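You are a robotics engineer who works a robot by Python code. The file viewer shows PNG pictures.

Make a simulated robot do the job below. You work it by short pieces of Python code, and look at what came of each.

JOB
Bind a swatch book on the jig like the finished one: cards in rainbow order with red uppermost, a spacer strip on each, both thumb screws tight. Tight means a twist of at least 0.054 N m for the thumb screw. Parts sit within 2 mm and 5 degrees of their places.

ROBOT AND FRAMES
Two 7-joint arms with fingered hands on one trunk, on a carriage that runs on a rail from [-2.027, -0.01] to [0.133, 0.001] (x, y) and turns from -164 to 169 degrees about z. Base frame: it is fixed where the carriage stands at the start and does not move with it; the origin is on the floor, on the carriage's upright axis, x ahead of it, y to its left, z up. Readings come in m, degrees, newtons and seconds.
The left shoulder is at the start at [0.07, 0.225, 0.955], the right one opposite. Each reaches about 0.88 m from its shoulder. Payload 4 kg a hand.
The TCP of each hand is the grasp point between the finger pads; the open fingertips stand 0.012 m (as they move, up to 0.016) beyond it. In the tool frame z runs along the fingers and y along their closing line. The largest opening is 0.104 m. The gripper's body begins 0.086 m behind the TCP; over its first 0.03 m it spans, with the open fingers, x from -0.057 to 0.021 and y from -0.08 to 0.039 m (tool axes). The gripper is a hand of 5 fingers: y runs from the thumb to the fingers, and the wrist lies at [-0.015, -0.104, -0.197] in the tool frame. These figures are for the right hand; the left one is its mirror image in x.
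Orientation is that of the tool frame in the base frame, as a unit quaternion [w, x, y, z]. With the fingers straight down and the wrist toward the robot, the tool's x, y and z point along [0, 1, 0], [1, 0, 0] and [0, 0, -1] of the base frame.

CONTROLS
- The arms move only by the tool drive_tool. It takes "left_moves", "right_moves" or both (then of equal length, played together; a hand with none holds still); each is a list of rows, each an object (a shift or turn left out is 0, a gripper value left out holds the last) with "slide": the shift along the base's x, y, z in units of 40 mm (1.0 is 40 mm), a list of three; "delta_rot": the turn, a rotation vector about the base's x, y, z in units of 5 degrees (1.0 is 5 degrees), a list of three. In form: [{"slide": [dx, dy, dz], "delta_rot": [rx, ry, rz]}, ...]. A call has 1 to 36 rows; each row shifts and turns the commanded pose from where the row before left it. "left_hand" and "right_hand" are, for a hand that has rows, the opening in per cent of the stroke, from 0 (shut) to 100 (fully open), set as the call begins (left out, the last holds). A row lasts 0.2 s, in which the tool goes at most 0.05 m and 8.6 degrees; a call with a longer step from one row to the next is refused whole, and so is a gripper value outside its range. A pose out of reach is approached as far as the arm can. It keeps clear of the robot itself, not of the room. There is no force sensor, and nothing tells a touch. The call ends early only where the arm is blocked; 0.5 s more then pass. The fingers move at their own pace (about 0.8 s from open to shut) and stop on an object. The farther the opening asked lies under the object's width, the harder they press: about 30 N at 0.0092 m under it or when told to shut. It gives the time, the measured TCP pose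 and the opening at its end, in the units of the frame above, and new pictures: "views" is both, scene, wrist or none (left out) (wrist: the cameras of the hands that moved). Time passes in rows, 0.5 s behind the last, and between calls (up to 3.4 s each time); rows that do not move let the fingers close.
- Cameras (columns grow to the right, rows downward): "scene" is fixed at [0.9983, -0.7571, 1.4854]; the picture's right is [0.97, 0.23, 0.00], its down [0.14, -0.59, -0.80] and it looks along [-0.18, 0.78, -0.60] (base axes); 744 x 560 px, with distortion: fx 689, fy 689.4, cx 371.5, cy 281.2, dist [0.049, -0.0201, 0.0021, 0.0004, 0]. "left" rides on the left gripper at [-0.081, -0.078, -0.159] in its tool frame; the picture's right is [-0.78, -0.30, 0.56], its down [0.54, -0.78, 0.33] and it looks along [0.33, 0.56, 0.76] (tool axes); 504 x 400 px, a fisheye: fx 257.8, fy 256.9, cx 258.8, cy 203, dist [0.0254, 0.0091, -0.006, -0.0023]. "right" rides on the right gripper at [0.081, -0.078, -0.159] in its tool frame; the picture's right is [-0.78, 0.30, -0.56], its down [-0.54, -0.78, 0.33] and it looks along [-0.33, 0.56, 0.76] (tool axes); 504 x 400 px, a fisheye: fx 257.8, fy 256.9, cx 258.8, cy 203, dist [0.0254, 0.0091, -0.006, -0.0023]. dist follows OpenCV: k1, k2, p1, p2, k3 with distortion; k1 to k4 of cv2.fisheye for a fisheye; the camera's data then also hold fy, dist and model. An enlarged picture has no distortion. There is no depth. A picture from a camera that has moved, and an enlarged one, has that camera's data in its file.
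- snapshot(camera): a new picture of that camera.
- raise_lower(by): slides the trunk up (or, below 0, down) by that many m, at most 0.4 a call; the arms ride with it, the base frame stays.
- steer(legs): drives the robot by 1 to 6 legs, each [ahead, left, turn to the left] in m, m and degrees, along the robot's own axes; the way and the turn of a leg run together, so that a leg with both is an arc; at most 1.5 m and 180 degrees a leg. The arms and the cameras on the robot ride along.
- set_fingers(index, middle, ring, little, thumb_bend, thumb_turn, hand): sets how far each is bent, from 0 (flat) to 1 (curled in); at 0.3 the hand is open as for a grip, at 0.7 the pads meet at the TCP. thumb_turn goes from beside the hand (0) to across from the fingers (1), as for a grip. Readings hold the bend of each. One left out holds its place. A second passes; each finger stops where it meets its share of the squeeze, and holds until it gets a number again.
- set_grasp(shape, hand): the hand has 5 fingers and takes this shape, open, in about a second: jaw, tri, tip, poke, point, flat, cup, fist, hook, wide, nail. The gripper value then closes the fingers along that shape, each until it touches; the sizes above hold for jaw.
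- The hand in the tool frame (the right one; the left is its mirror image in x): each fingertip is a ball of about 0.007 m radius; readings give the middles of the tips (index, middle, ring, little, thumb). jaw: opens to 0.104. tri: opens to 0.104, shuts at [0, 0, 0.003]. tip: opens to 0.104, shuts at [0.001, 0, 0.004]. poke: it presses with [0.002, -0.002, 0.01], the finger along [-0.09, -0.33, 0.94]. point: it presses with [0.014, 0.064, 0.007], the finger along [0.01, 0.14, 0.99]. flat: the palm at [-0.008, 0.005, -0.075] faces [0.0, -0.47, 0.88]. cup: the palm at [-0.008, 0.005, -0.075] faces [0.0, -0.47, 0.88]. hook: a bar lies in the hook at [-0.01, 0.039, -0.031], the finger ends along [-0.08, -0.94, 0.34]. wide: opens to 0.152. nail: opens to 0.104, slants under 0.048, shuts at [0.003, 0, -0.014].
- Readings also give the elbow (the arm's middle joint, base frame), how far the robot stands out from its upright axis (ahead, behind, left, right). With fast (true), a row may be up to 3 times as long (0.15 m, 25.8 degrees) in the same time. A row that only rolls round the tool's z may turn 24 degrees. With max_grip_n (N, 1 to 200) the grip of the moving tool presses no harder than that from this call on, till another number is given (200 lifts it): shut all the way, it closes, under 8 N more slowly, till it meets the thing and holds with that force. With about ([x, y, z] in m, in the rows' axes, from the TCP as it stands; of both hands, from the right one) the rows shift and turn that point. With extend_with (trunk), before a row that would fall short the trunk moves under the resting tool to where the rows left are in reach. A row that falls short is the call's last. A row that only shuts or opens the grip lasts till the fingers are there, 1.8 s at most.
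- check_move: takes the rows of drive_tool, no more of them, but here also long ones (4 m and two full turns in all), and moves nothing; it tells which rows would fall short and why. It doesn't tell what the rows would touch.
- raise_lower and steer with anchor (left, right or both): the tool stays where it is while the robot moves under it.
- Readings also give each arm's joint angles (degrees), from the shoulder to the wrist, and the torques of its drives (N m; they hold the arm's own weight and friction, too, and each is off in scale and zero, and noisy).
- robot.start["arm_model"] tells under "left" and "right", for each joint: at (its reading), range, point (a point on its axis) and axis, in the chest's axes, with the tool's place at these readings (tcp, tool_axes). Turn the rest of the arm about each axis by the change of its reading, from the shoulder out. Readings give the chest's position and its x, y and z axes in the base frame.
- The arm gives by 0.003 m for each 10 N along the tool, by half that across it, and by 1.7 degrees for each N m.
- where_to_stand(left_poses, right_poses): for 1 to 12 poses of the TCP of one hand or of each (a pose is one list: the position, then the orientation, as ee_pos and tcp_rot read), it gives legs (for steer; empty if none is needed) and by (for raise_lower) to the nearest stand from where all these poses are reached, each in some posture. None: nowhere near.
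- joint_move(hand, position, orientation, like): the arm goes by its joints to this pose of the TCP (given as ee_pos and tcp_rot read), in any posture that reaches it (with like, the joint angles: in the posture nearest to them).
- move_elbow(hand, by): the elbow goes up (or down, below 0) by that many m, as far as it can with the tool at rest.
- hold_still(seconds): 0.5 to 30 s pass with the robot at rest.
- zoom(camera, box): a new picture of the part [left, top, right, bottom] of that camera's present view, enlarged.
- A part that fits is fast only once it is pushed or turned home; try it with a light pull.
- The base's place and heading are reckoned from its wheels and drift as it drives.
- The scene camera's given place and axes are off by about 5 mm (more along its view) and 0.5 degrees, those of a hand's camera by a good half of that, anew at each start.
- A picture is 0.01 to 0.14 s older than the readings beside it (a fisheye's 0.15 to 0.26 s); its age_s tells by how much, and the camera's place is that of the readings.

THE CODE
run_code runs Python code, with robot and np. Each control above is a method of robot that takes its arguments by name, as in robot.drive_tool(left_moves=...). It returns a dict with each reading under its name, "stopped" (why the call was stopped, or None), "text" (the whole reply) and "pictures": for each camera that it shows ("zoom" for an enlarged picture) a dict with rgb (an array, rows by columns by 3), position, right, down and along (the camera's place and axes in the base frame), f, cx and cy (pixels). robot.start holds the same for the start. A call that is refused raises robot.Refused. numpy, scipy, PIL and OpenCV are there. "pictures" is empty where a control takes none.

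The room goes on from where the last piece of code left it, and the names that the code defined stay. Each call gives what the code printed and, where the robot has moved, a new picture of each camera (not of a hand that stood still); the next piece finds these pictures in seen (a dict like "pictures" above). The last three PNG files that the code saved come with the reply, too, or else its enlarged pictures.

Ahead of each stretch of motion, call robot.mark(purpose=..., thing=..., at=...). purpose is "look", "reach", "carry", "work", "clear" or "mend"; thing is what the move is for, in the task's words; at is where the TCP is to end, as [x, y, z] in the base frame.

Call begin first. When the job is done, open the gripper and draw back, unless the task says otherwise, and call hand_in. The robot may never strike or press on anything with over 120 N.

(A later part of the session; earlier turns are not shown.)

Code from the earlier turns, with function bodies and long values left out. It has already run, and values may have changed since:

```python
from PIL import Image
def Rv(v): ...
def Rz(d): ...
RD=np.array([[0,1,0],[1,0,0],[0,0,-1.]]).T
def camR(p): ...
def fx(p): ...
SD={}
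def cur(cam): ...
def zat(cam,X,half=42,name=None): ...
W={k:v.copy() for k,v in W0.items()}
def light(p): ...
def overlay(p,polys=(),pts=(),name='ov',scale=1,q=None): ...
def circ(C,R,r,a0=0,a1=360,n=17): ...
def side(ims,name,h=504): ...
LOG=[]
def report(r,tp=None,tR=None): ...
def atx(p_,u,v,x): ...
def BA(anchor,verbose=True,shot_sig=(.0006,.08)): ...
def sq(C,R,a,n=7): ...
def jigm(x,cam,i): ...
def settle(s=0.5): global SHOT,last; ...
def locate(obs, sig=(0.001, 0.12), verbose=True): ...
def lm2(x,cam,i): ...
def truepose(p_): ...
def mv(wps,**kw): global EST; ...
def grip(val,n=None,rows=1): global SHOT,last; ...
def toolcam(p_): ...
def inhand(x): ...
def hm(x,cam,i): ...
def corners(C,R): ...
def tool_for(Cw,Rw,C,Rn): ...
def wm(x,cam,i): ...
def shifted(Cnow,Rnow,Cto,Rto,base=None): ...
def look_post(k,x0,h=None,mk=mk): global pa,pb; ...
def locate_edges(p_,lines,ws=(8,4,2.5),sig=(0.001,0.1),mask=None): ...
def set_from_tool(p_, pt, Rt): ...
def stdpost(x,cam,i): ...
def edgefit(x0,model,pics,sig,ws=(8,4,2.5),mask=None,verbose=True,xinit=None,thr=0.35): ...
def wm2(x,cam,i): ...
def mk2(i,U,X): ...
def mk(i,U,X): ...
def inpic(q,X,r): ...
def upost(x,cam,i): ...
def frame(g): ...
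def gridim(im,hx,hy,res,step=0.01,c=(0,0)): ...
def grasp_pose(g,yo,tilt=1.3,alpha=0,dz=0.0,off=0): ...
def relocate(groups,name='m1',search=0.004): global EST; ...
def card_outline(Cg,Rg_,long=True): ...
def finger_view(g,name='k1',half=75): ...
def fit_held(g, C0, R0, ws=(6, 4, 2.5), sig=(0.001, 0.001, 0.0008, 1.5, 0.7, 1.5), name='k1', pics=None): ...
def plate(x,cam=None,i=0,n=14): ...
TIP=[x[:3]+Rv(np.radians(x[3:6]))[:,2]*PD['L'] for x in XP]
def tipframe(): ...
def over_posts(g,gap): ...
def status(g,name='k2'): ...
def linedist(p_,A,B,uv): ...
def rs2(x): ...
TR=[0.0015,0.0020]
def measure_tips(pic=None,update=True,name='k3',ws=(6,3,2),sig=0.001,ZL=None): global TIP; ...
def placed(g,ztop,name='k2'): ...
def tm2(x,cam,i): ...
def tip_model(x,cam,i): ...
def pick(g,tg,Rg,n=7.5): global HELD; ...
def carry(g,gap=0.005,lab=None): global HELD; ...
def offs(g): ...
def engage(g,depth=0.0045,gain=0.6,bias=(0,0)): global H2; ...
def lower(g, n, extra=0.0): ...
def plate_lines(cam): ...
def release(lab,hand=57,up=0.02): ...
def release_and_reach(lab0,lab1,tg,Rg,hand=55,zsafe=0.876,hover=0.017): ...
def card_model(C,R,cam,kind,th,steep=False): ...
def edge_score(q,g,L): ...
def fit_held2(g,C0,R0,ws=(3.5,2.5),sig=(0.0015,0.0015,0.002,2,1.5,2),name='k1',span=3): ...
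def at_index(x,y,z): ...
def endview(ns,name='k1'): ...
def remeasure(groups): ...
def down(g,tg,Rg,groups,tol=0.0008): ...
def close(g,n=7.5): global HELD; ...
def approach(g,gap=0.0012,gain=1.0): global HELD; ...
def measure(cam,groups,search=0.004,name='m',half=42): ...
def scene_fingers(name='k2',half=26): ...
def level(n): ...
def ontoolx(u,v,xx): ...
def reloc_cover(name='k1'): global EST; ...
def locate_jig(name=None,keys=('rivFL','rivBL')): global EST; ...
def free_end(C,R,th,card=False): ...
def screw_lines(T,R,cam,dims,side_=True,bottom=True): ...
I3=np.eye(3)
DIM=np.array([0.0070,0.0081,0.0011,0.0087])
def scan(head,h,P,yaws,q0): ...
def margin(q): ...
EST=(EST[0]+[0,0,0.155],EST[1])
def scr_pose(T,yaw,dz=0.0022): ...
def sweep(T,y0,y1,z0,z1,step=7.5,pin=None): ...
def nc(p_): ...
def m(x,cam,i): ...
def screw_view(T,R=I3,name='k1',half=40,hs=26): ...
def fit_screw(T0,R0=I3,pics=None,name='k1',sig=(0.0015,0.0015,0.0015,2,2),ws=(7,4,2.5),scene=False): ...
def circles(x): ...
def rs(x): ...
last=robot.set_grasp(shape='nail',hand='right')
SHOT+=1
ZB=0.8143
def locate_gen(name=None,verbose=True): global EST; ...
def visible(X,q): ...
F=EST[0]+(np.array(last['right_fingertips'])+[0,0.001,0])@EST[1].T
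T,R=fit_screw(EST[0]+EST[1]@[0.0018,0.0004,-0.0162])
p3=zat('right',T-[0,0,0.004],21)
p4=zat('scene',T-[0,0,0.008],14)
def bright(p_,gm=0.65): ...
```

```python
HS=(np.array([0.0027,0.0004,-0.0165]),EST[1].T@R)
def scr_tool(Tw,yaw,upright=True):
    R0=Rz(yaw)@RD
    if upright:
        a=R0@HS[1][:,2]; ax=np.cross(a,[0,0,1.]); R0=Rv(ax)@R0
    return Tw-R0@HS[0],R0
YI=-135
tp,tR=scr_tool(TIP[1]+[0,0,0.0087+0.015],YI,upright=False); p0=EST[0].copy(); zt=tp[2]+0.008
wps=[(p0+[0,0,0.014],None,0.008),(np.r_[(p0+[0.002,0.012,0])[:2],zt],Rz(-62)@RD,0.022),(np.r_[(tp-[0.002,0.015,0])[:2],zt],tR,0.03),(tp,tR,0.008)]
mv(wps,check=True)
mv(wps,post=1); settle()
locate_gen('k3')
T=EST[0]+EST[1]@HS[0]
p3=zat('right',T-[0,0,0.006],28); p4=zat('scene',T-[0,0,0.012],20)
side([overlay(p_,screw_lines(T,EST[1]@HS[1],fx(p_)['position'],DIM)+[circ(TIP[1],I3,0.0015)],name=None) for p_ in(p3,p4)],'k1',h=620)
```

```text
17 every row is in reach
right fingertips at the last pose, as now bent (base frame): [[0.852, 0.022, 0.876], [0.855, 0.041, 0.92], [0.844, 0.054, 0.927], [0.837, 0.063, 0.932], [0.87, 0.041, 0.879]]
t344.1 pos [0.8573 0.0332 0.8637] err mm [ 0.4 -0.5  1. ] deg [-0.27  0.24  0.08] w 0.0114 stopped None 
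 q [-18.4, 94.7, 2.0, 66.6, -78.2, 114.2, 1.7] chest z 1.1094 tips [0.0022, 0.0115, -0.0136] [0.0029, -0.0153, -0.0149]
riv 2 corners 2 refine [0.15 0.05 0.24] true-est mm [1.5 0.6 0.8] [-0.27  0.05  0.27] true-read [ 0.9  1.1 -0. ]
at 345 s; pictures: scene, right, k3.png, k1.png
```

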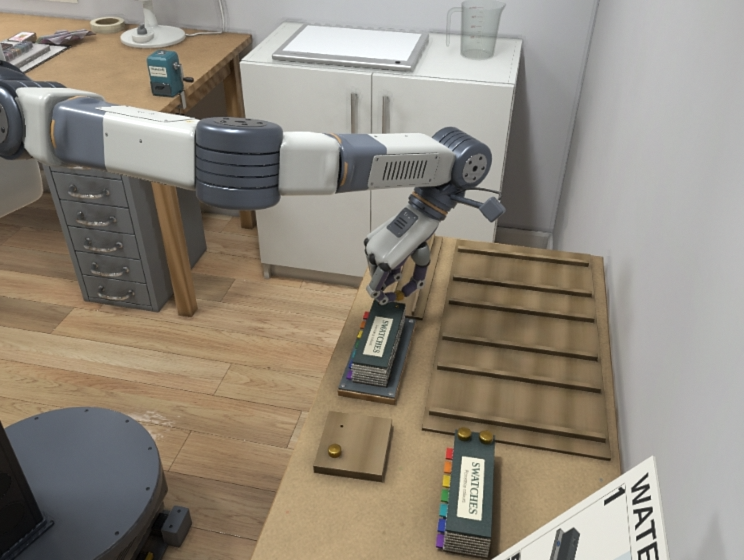

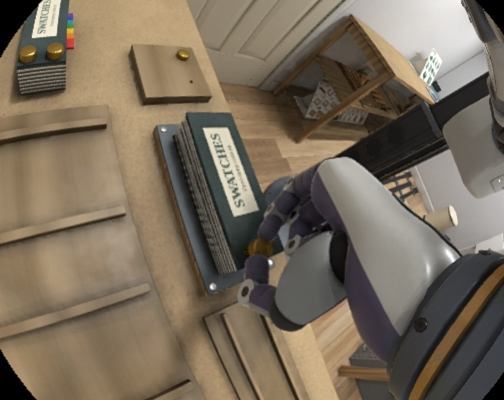

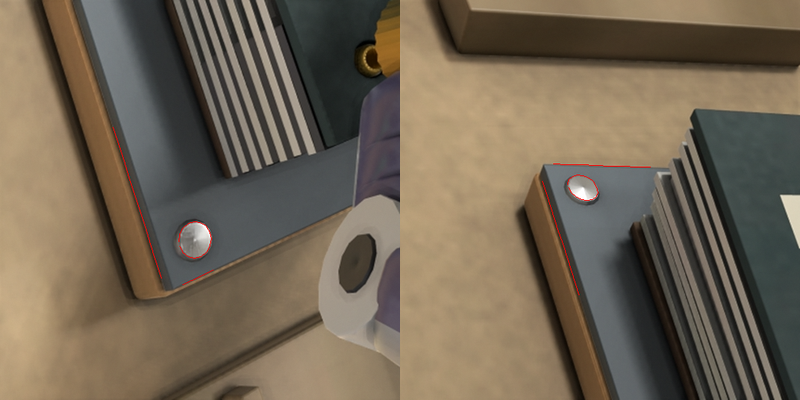

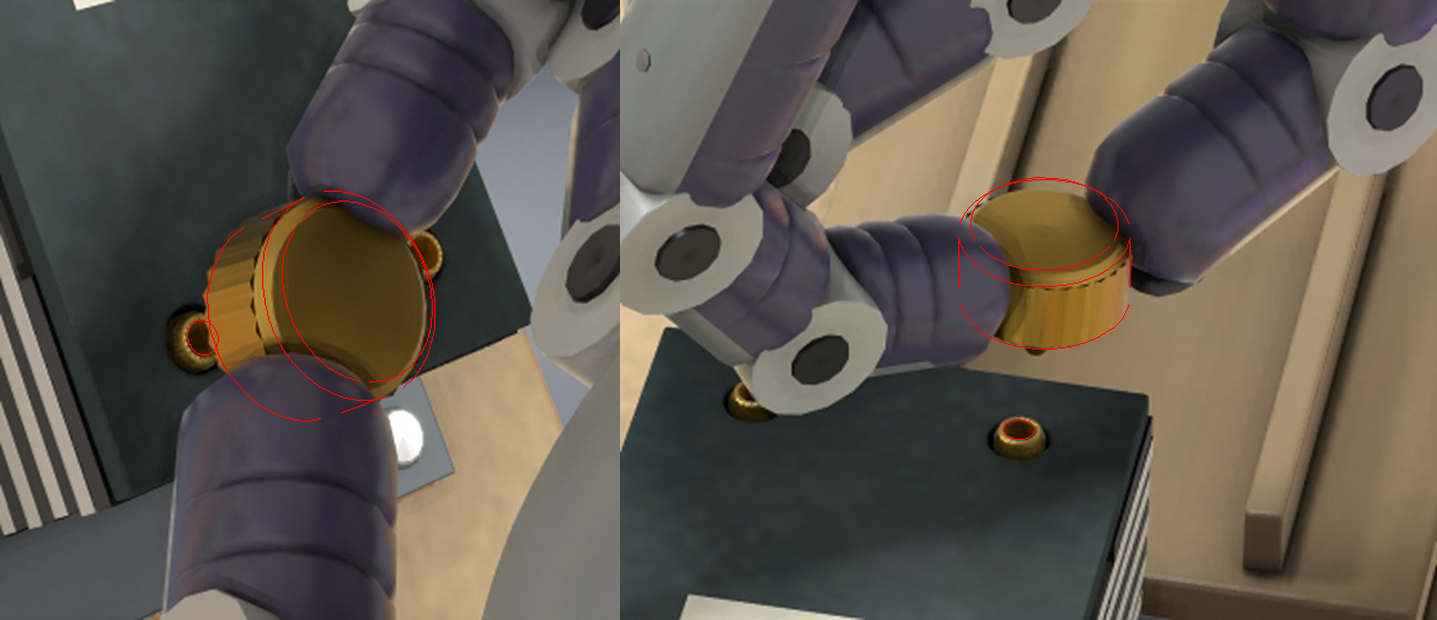

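```python
def hit_cyl(X,c0,T,R,r,h):
    # is X hidden from c0 by the head (top centre T, radius r, height h)?
    o=R.T@(c0-T); D=(X-T)@R-o; out=np.zeros(len(X),bool)
    for z in np.linspace(0,-h,10):
        t=(z-o[2])/D[:,2]; P_=o[:2]+D[:,:2]*t[:,None]; out|=(np.linalg.norm(P_,axis=1)<r)&(t<0.995)
    return out
def fingers_hide(X,c0,pad=0.0004):
    F=EST[0]+(np.array(last['right_fingertips'])+[0,0.001,0])@EST[1].T; nail=last['right_shape']=='nail'
    d=X-c0; n=np.linalg.norm(d,axis=1); d=d/n[:,None]; out=np.zeros(len(X),bool)
    for j,r_,up in((0,.007,[0,0.016,-0.008] if nail else [0,0.011,-0.014]),(4,.008,[0,-0.019,-0.009] if nail else [0,-0.011,-0.018])):
        for t in np.linspace(0,1,5):
            c=F[j]+EST[1]@np.array(up)*t; s=(c-c0)@d.T; dist=np.linalg.norm(c0+d*s[:,None]-c,axis=1); rr=r_+pad
            out|=(dist<rr)&(s-np.sqrt(np.maximum(rr**2-dist**2,0))<n)
    return out
def bore_fix(Ts=None,Rs=I3,name=None):
    global EST
    P_=cur('right'); q=fx(P_); c0=q['position']; pics=[];LL=[]
    for k in(0,1):
        if k in DONE: continue
        L=[circ(TIP[k],I3,TR[j],0,350,36) for j in(0,1)]
        ok=[~fingers_hide(a,c0)&(~hit_cyl(a,c0,Ts,Rs,0.0086,0.0087) if Ts is not None else True) for a in L]
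        if sum(o.sum() for o in ok)>=16: pics.append(zat('right',TIP[k],21)); LL.append((L,np.concatenate(ok)))
    if not pics: print('no bore seen'); return
    def m(x,cam,i): return [a+x for a in LL[i][0]]
    x=edgefit(np.zeros(3),m,pics,[0.0006,0.0006,0.0003],ws=(8,4,2.5),mask=lambda i,U,X:LL[i][1],thr=0.2,verbose=False)
    SD[P_['shot']]=SD[P_['shot']]+np.r_[camR(q).T@(-x),0,0,0]; EST=truepose(P_); print('bore fix mm',(x*1e3).round(2),len(pics))
    if name: side([overlay(p_,LL[i][0],name=None,scale=3).crop((556,556,956,956)) for i,p_ in enumerate(pics)],name,h=400)
DONE=[]; print(TR)
def fit_screw(T0,R0=I3,name='k1',sig=(0.0015,0.0015,0.0015,3,3),ws=(10,5,2.5),scene=True,hand=True):
    pics=([zat('right',T0-[0,0,0.003],22)] if hand else [])+([zat('scene',T0+[0,0,-0.007],16)] if scene else [])
    def P_(x): return T0+x[:3],Rv(np.radians([x[3],x[4],0]))@R0
    def m(x,cam,i): return screw_lines(*P_(x),cam,DIM)
    x=edgefit(np.zeros(5),m,pics,sig,ws=ws,thr=0.15,mask=lambda i,U,X:~fingers_hide(X,fx(pics[i])['position'])); T,R=P_(x)
    print('screw shift',(x[:3]*1e3).round(2),'top in tool',(EST[1].T@(T-EST[0])*1e3).round(2),'axis lean x,y',(R[:,2]*57.3).round(1)[:2])
    if name: side([overlay(p_,m(x,fx(p_)['position'],i)+[np.array([T-R[:,2]*DIM[3],T-R[:,2]*(DIM[3]+LS)]),circ(T-R[:,2]*(DIM[3]+LS),R,0.001)],name=None) for i,p_ in enumerate(pics)],name,h=600)
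    return T,R
LS=0.0065
bore_fix(T,EST[1]@HS[1],name='k2')
T,R=fit_screw(EST[0]+EST[1]@HS[0],EST[1]@HS[1])
```

```text
[0.0015, 0.002]
bore fix mm [ 0.19 -0.    0.02] 1
edges [(52, 102), (50, 102)] med 0.58
screw shift [ 0.31  0.36 -0.88] top in tool [  2.66  -0.07 -15.62] axis lean x,y [2.6 2.4]
at 345 s; pictures: k2.png, k1.png
```

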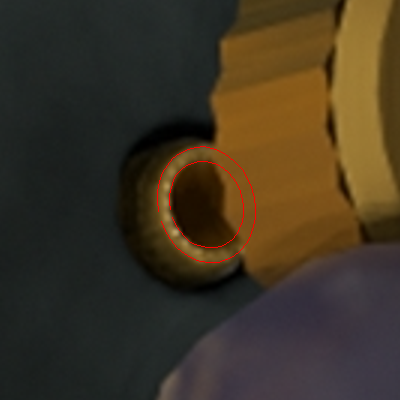

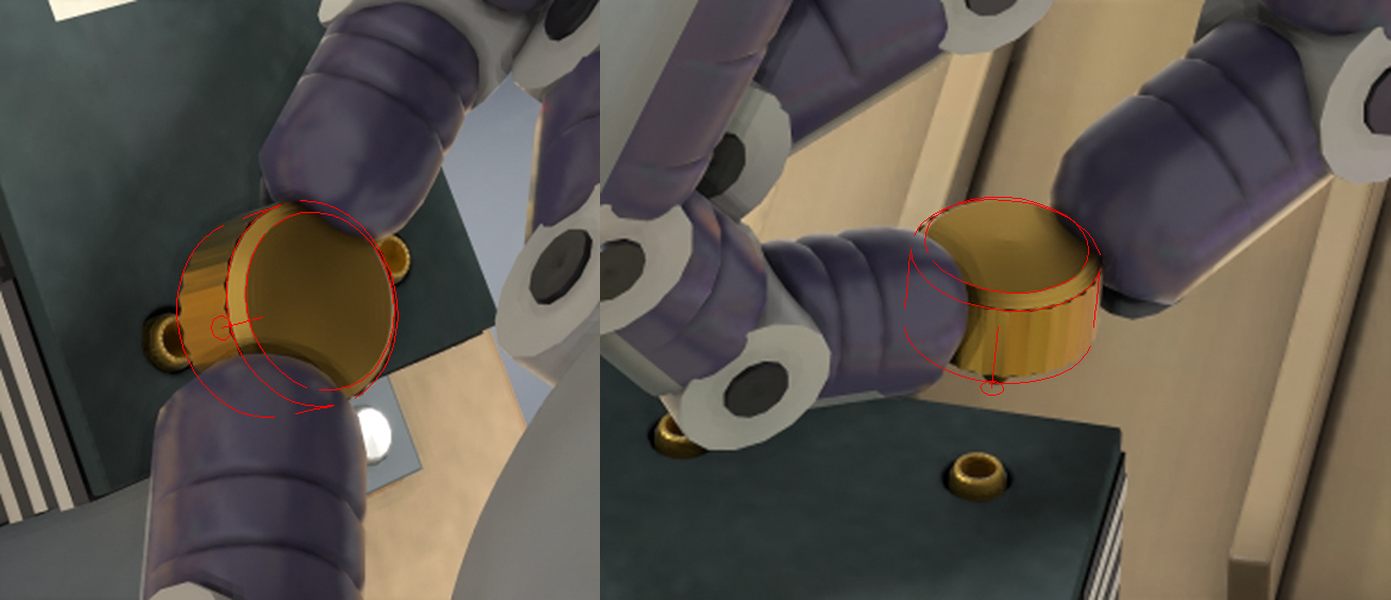

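```python
pics=[zat('right',T-[0,0,0.003],21),zat('scene',T+[0,0,-0.008],13)]
T0,R0=T.copy(),R.copy()
def P_(x): return T0+x[:3],Rv(np.radians([x[3],x[4],0]))@R0
def m(x,cam,i): return screw_lines(*P_(x),cam,x[5:9])
x=edgefit(np.r_[np.zeros(5),0.007,0.0081,0.001,0.0081],m,pics,[.001,.001,.001,3,3,.0002,.0002,.0003,.0006],ws=(8,5,2.5),thr=0.15,mask=lambda i,U,X:~fingers_hide(X,fx(pics[i])['position'])); T,R=P_(x)
print(x.round(4),(R[:,2]*57.3).round(1),(EST[1].T@(T-EST[0])*1e3).round(2))
ims=[]
for i,p_ in enumerate(pics):
    pb=dict(p_); pb['rgb']=np.array(bright(p_,0.75))
    ims.append(overlay(pb,m(x,fx(p_)['position'],i)+[np.array([T-R[:,2]*x[8],T-R[:,2]*(x[8]+0.006)])],name=None,scale=1.5))
side(ims,'k1',h=800); bright(pics[1],0.7).resize((1116,846),Image.BICUBIC).save('k2.png')
```

```text
edges [(59, 102), (59, 102)] med 0.52
[ 0.0002  0.      0.0001 -0.8266 -1.112   0.0071  0.0081  0.0011  0.008 ] [ 1.5  3.2 57.2] [  2.76  -0.2  -15.7 ]
at 345 s; pictures: k1.png, k2.png
```

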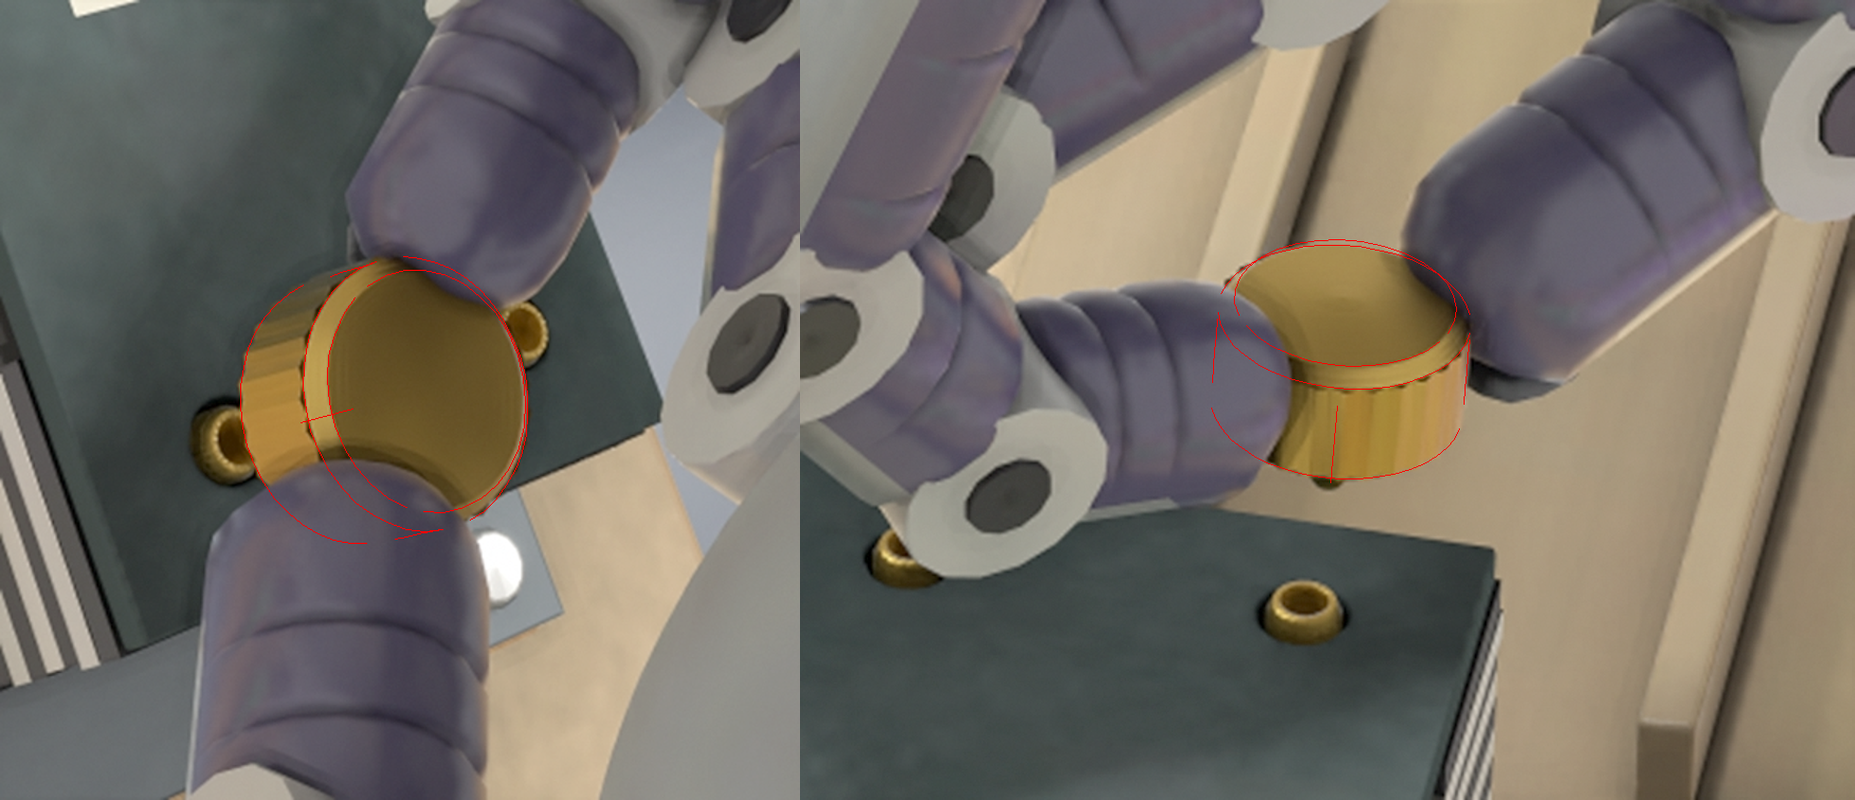

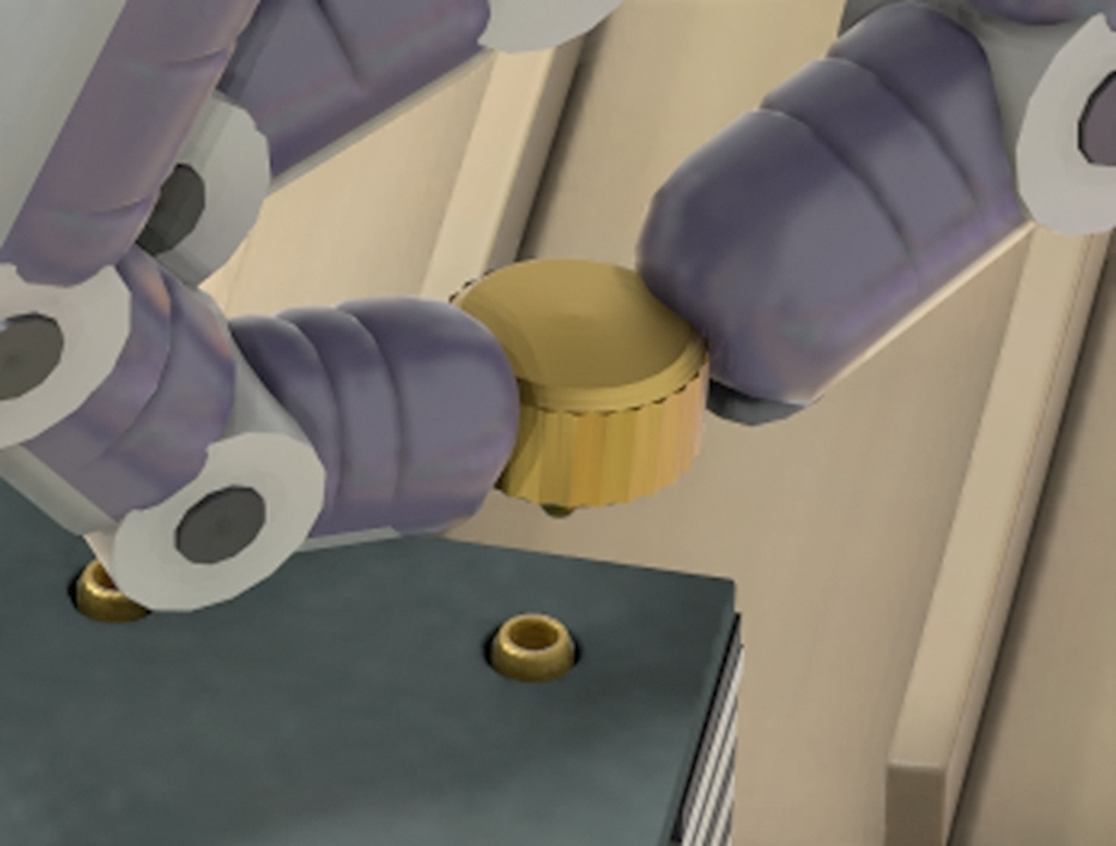

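```python
DIM=np.array([0.0071,0.0081,0.0011,0.0080]); LS=0.0059
HS=(EST[1].T@(T-EST[0]),EST[1].T@R)
def tipoff(k): return (EST[0]+EST[1]@(HS[0]-HS[1][:,2]*(DIM[3]+LS))-TIP[k])
print('tip - bore',(tipoff(1)*1e3).round(2))
def scr_status(k,scene=True,**kw):
    global HS,T,R
    locate_gen(); T=EST[0]+EST[1]@HS[0]; bore_fix(T,EST[1]@HS[1])
    T,R=fit_screw(EST[0]+EST[1]@HS[0],EST[1]@HS[1],scene=scene,**kw); HS=(EST[1].T@(T-EST[0]),EST[1].T@R)
    print('tip - bore',(tipoff(k)*1e3).round(2),'w',last['right_width'],'q',last['right_joint angles'],'tq',last['right_joint torques'])
tp,tR=scr_tool(TIP[1]+[0,0,DIM[3]+LS+0.0015],YI)
mv([(tp+[0,0,0.002],tR,0.004),(tp,tR,0.002)],post=1,w=3); settle(); scr_status(1,sig=(0.001,0.001,0.001,2,2),ws=(6,4,2.5))
```

```text
tip - bore [1.46 0.32 9.81]
t345.9 pos [0.8574 0.0341 0.8552] err mm [ 0.6 -0.  -0. ] deg [-0.07  0.3  -0.28] w 0.0107 stopped None 
 q [-5.0, 98.5, -18.1, 69.1, -71.5, 105.9, 0.8] chest z 1.1098 tips [0.0043, 0.0125, -0.0144] [0.0029, -0.0153, -0.0149]
riv 2 corners 2 refine [0.06 0.06 0.16] true-est mm [ 0.8 -0.3 -0.4] [ 0.04  0.   -0.16] true-read [ 0.2 -0.  -0.2]
bore fix mm [ 0.08 -0.06  0.11] 1
edges [(60, 102), (62, 102)] med 0.51
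screw shift [-0.29 -0.37 -0.35] top in tool [  2.82   0.29 -15.37] axis lean x,y [-2.7 -1.5]
tip - bore [ 1.07 -0.31  0.69] w 0.0107 q [-5.0, 98.4, -18.1, 69.1, -71.5, 105.9, 0.8] tq [5.94, 23.57, 4.6, -0.98, 0.01, 0.93, 0.2]
at 346 s; pictures: scene, right, k1.png
```

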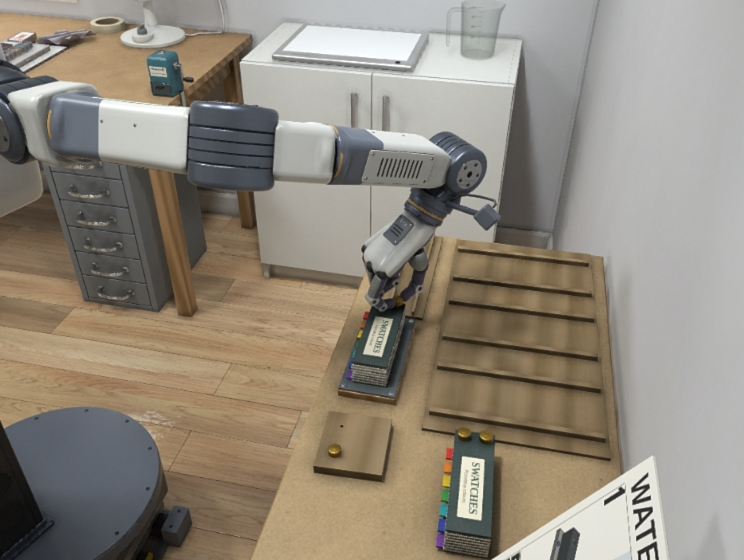

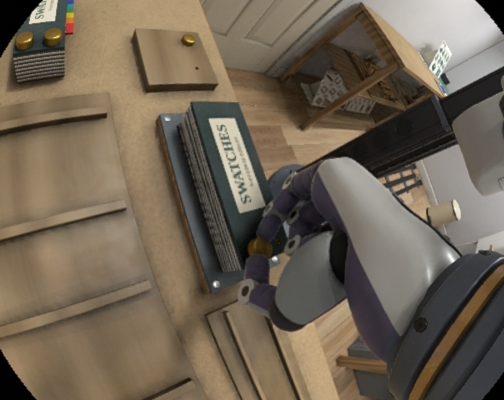

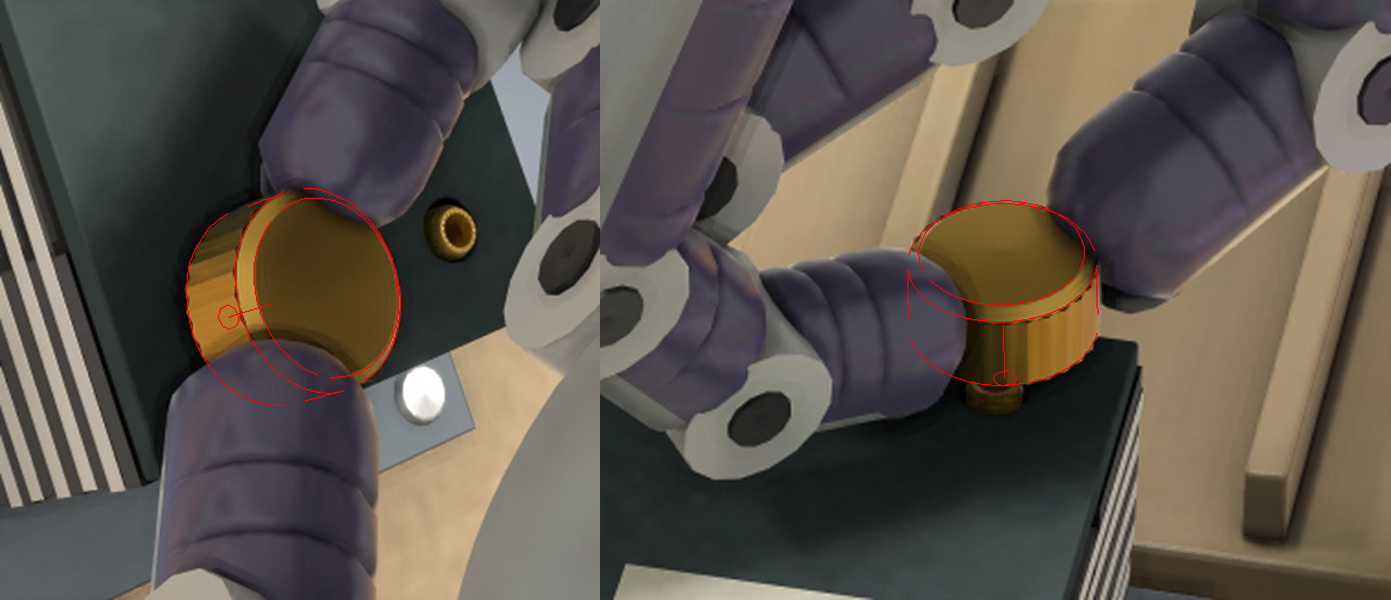

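```python
def closeup(k,name='k2',gm=0.55):
    p4=zat('scene',TIP[k]+[0,0,0.005],9); pb=dict(p4); pb['rgb']=np.array(bright(p4,gm))
    tip=T-R[:,2]*(DIM[3]+LS)
    side([Image.fromarray(pb['rgb']),overlay(pb,[circ(TIP[k],I3,0.0015),circ(TIP[k],I3,0.002),circ(tip,R,0.001),np.array([T-R[:,2]*DIM[3],tip])]+screw_lines(T,R,fx(p4)['position'],DIM),name=None)],name,h=600)
for i in range(2):
    T,R=fit_screw(T,R,ws=(4,2.5),name=None if i==0 else 'k1')
HS=(EST[1].T@(T-EST[0]),EST[1].T@R); print((tipoff(1)*1e3).round(2)); closeup(1)
```

```text
edges [(62, 102), (63, 102)] med 0.57
screw shift [ 0.02 -0.01  0.03] top in tool [  2.85   0.28 -15.4 ] axis lean x,y [-2.8 -1.5]
edges [(61, 102), (62, 102)] med 0.57
screw shift [-0.03  0.   -0.03] top in tool [  2.83   0.3  -15.37] axis lean x,y [-2.7 -1.6]
[ 1.08 -0.29  0.69]
at 346 s; pictures: k1.png, k2.png
```

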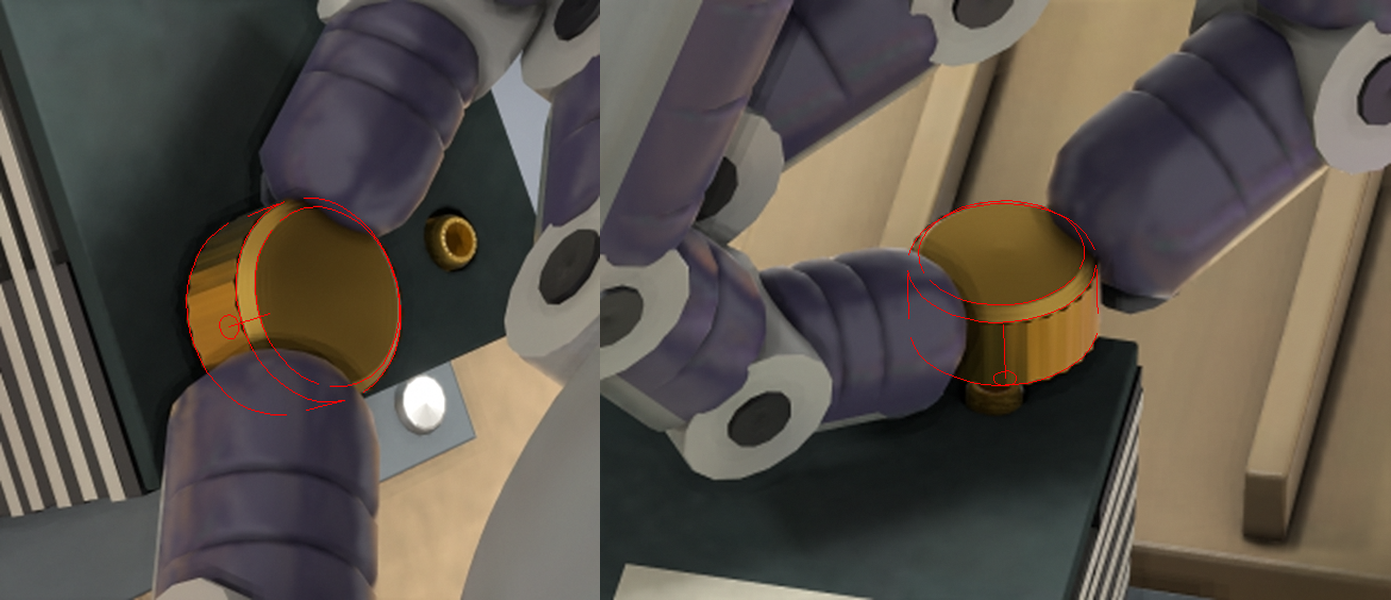

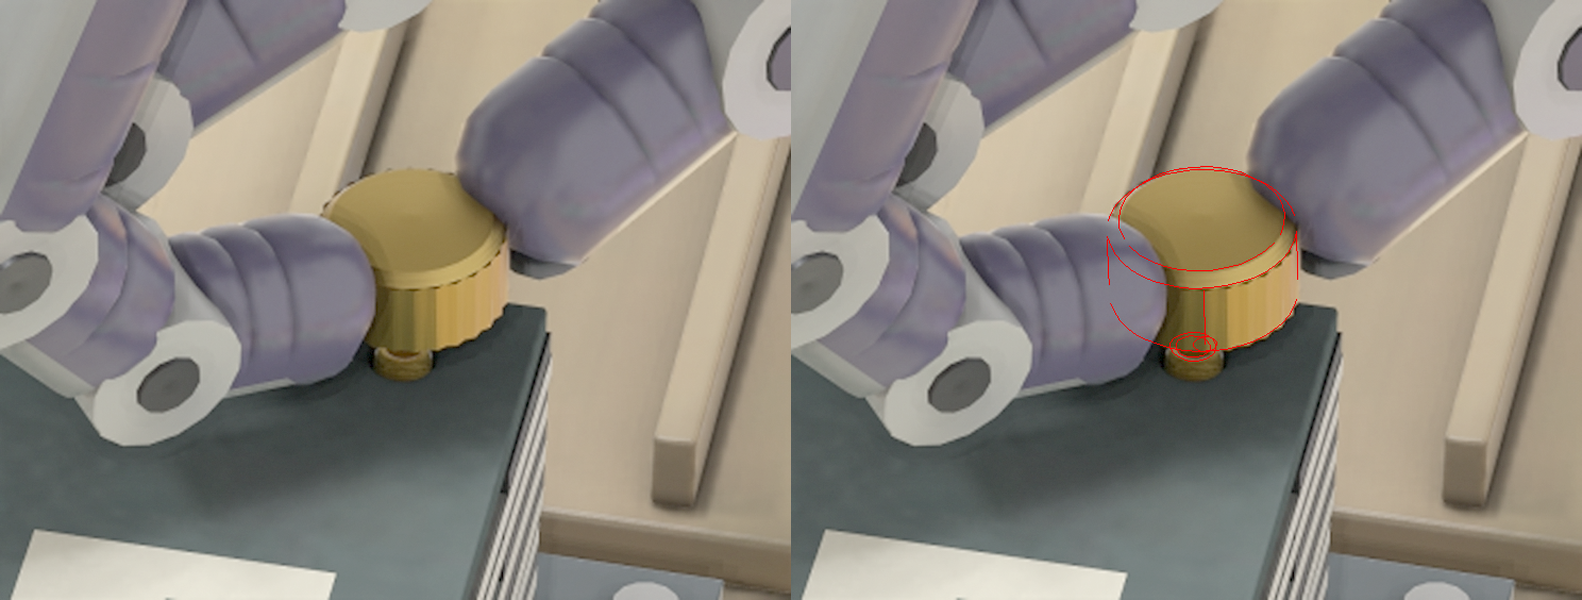

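```python
tp,tR=scr_tool(TIP[1]+[0,0,DIM[3]+LS],YI)
d=tipoff(1); tp=tp+np.r_[d[:2]*0.1,0]
mv([(tp+[0,0,0.0006],tR,0.0008),(tp+[0,0,-0.0016],tR,0.001)],post=1,w=1.6); settle(); scr_status(1,sig=(0.001,0.001,0.001,2,2),ws=(6,4,2.5)); closeup(1)
```

```text
t347.9 pos [0.8541 0.034  0.8527] err mm [-2.4 -0.1  0.2] deg [-0.25  0.01 -0.39] w 0.0106 stopped None 
 q [-23.4, 102.8, -8.6, 65.8, -64.0, 103.7, -2.7] chest z 1.1103 tips [0.0044, 0.0123, -0.0128] [0.0029, -0.0153, -0.0149]
riv 2 corners 2 refine [ 0.13 -0.01  0.2 ] true-est mm [-0.1  0.2 -0.3] [-0.1  -0.12 -0.19] true-read [ 2.3  0.5 -0.4]
bore fix mm [0.08 0.02 0.12] 1
edges [(63, 102), (61, 102)] med 0.55
screw shift [-0.01 -0.11 -0.3 ] top in tool [  2.9    0.38 -15.07] axis lean x,y [-0.9  0.7]
tip - bore [ 0.08 -0.1  -2.34] w 0.0106 q [-23.5, 102.8, -8.5, 65.8, -64.0, 103.8, -2.7] tq [7.64, 22.14, 3.96, -1.98, 0.04, 1.02, 0.25]
at 349 s; pictures: scene, right, k1.png, k2.png
```

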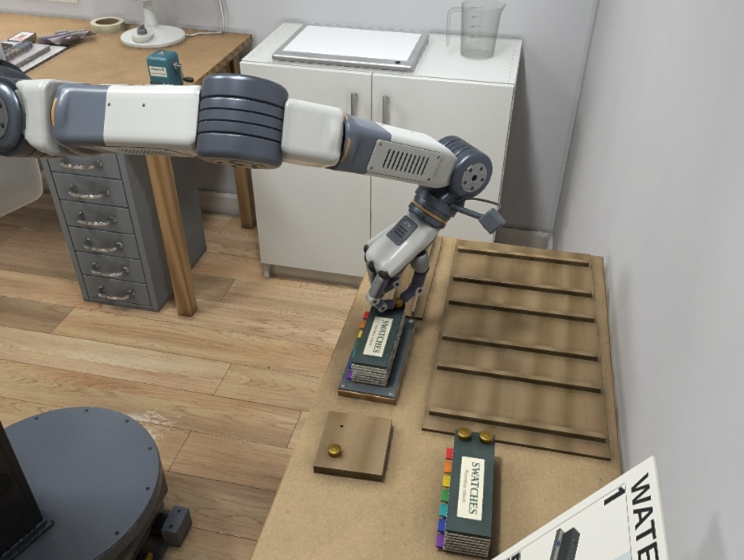

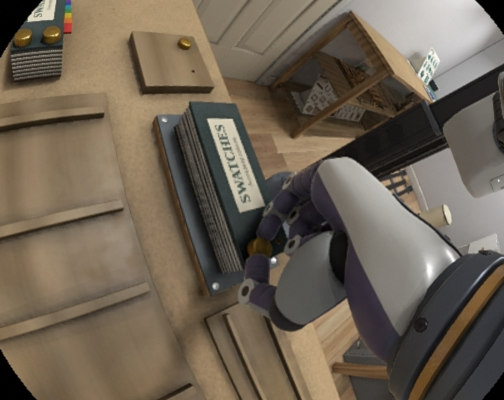

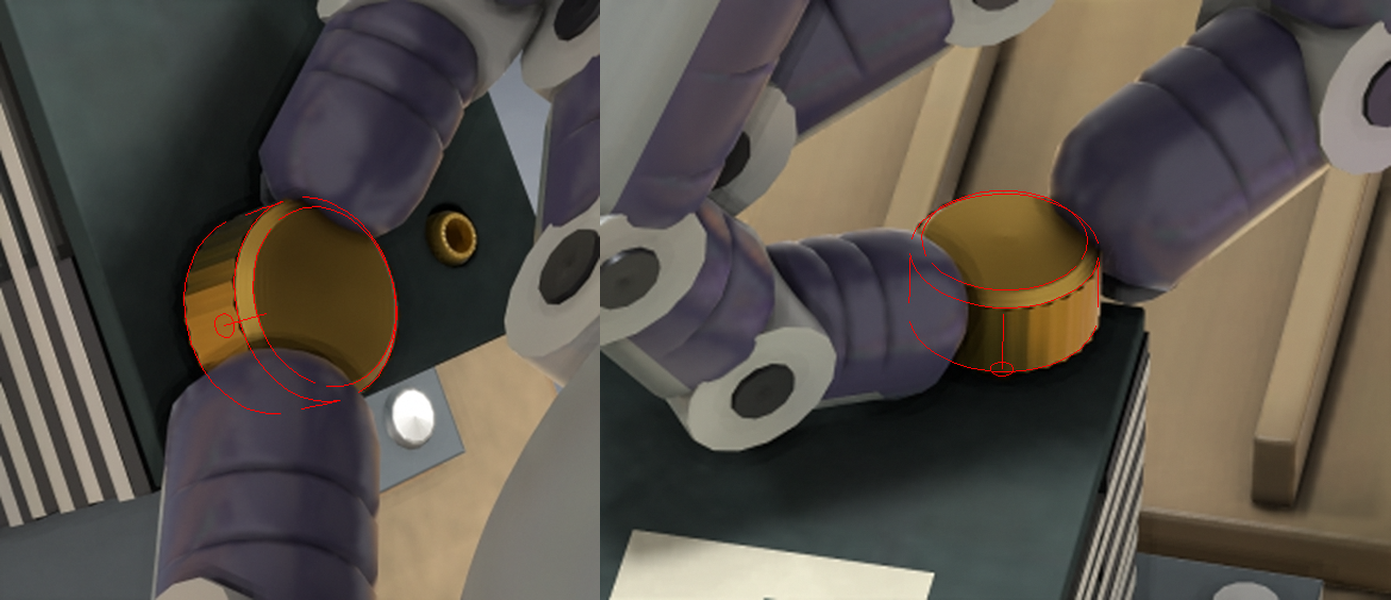

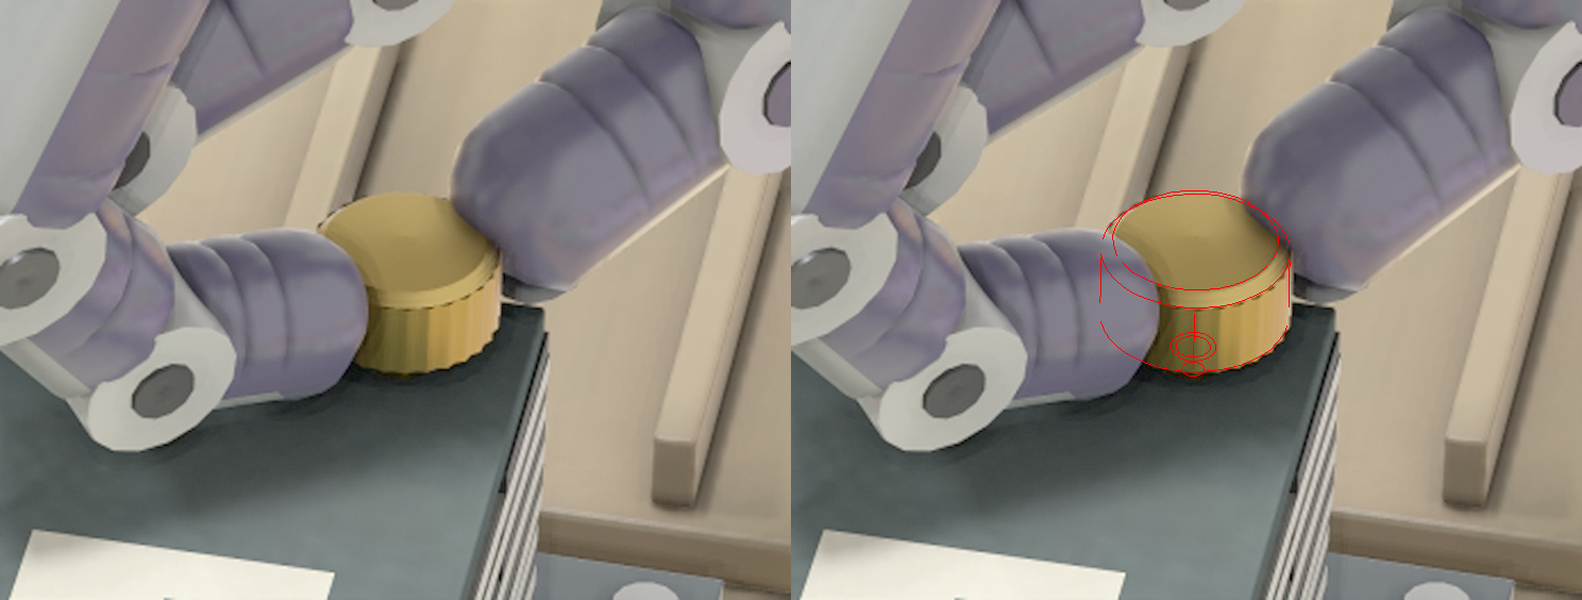

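```python
robot.mark(purpose='work',thing='thumb screw',at=(EST[0]-[0,0,0.003]).round(4).tolist())
mv([(EST[0]+[0,0,-0.002],None,0.001)],post=1); settle(); scr_status(1,sig=(0.001,0.001,0.0015,2,2),ws=(10,6,4,2.5))
```

```text
t349.3 pos [0.8558 0.0334 0.8517] err mm [-0.5 -0.8  1.6] deg [-0.04  0.08 -0.09] w 0.0106 stopped None 
 q [-23.8, 102.7, -8.2, 65.7, -64.0, 103.7, -2.7] chest z 1.1105 tips [0.0044, 0.0123, -0.0128] [0.0029, -0.0153, -0.0149]
riv 2 corners 2 refine [ 0.14 -0.07  0.1 ] true-est mm [ 0.  -0.2  1.3] [ 0.08 -0.03 -0.03] true-read [0.6 0.7 0. ]
bore fix mm [ 0.02 -0.06  0.15] 1
edges [(61, 102), (64, 102)] med 0.55
screw shift [-0.02  0.46  0.71] top in tool [  2.54   0.08 -15.77] axis lean x,y [-0.9  1. ]
tip - bore [ 0.03  0.12 -2.51] w 0.0111 q [-23.8, 102.7, -8.2, 65.7, -64.1, 103.7, -2.7] tq [7.17, 20.77, 3.97, -1.61, 0.18, 0.89, 0.24]
at 350 s; pictures: scene, k1.png
```

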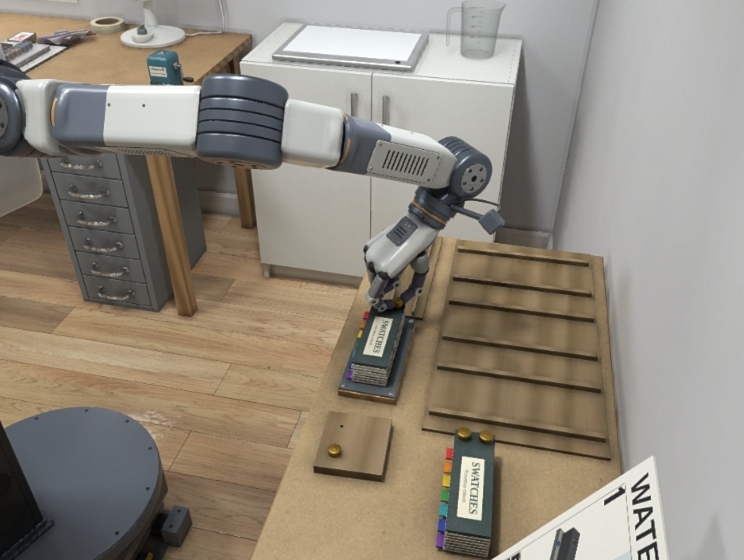

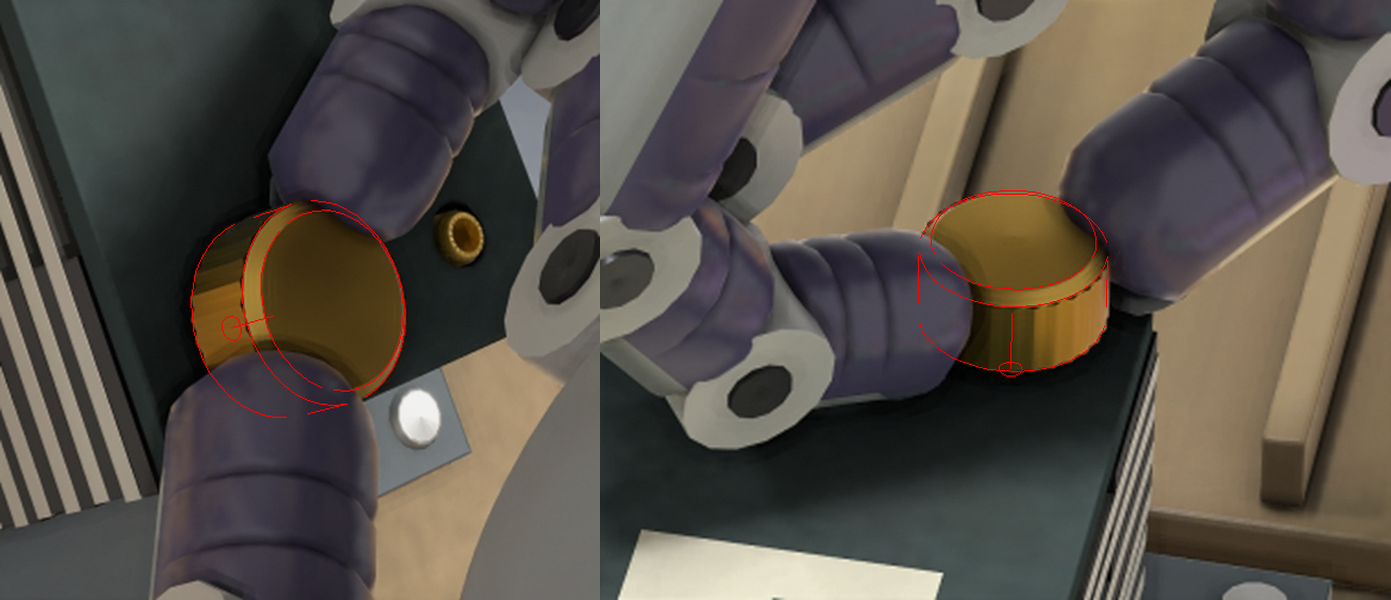

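```python
DT=np.array([0.00015,0.00115,0.0])   # robot's TCP in my camera-defined tool frame
def turn(A,ang,dz=0.0,step=7.0,shift=(0,0),hand=None,check=False,pre=0,post=0,**kw):
    global EST,last,SHOT
    p0,R0=EST; pr0=p0+R0@DT; n=int(np.ceil(abs(ang)/step)); st=np.r_[0.5,np.ones(n-1),0.5] if n>=3 else np.ones(n); ts=np.r_[0,np.cumsum(st)]/st.sum()
    A=np.r_[A[:2],0]; sh=np.r_[shift[0],shift[1],dz]
    P_=[A+Rz(ang*t)@(pr0-A)+sh*t for t in ts]
    rows=[dict(slide=((P_[i+1]-P_[i])/0.04).tolist(),delta_rot=[0,0,float(ang*(ts[i+1]-ts[i])/5)]) for i in range(len(ts)-1)]
    z=dict(slide=[0,0,0],delta_rot=[0,0,0]); rows=[z]*pre+rows+[z]*post
    if check: print(len(rows),robot.check_move(right_moves=rows)['text'].split('\n')[0]); return
    if hand is not None: kw['right_hand']=float(hand)
    last=robot.drive_tool(right_moves=rows,**kw); SHOT+=1
    R1=Rz(ang)@R0; EST=(P_[-1]-R1@DT,R1); LOG.append((EST[0],R1,last)); report(last,*EST)
def yaw(): v=EST[1][:,1]; a=np.degrees(np.arctan2(v[1],v[0])); return a-360 if a>50 else a
turn(TIP[1],-90,check=True); turn(TIP[1],-160,check=True)
turn(TIP[1],-90,step=6.5); settle(); scr_status(1,sig=(0.002,0.002,0.002,2,2),ws=(14,8,4,2.5)); print(yaw())
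```

```text
14 every row is in reach
24 every row is in reach
t353.5 pos [0.8605 0.0337 0.8508] err mm [-0.6 -0.  -0.4] deg [0.02 0.11 0.25] w 0.0118 stopped None 
 q [1.8, 109.4, -56.1, 64.0, -6.7, 76.9, 49.2] chest z 1.111 tips [0.0031, 0.0124, -0.0142] [0.0029, -0.0153, -0.0149]
riv 2 corners 2 refine [0.   0.01 0.01] true-est mm [ 0.7 -0.7 -0. ] [-0.21 -0.07  0.2 ] true-read [ 1.2 -0.6  0.3]
bore fix mm [ 0.08 -0.12  0.15] 1
edges [(59, 102), (50, 102)] med 0.51
screw shift [ 0.02  0.28 -0.33] top in tool [  2.33   0.26 -15.44] axis lean x,y [ 1.3 -0.1]
tip - bore [ 0.72 -0.07 -3.02] w 0.0118 q [1.8, 109.4, -56.2, 64.0, -6.7, 76.9, 49.1] tq [3.54, 25.23, 2.88, -3.51, 0.52, 0.65, 0.18]
-225.03569171008027
at 354 s; pictures: scene, right, k1.png
```

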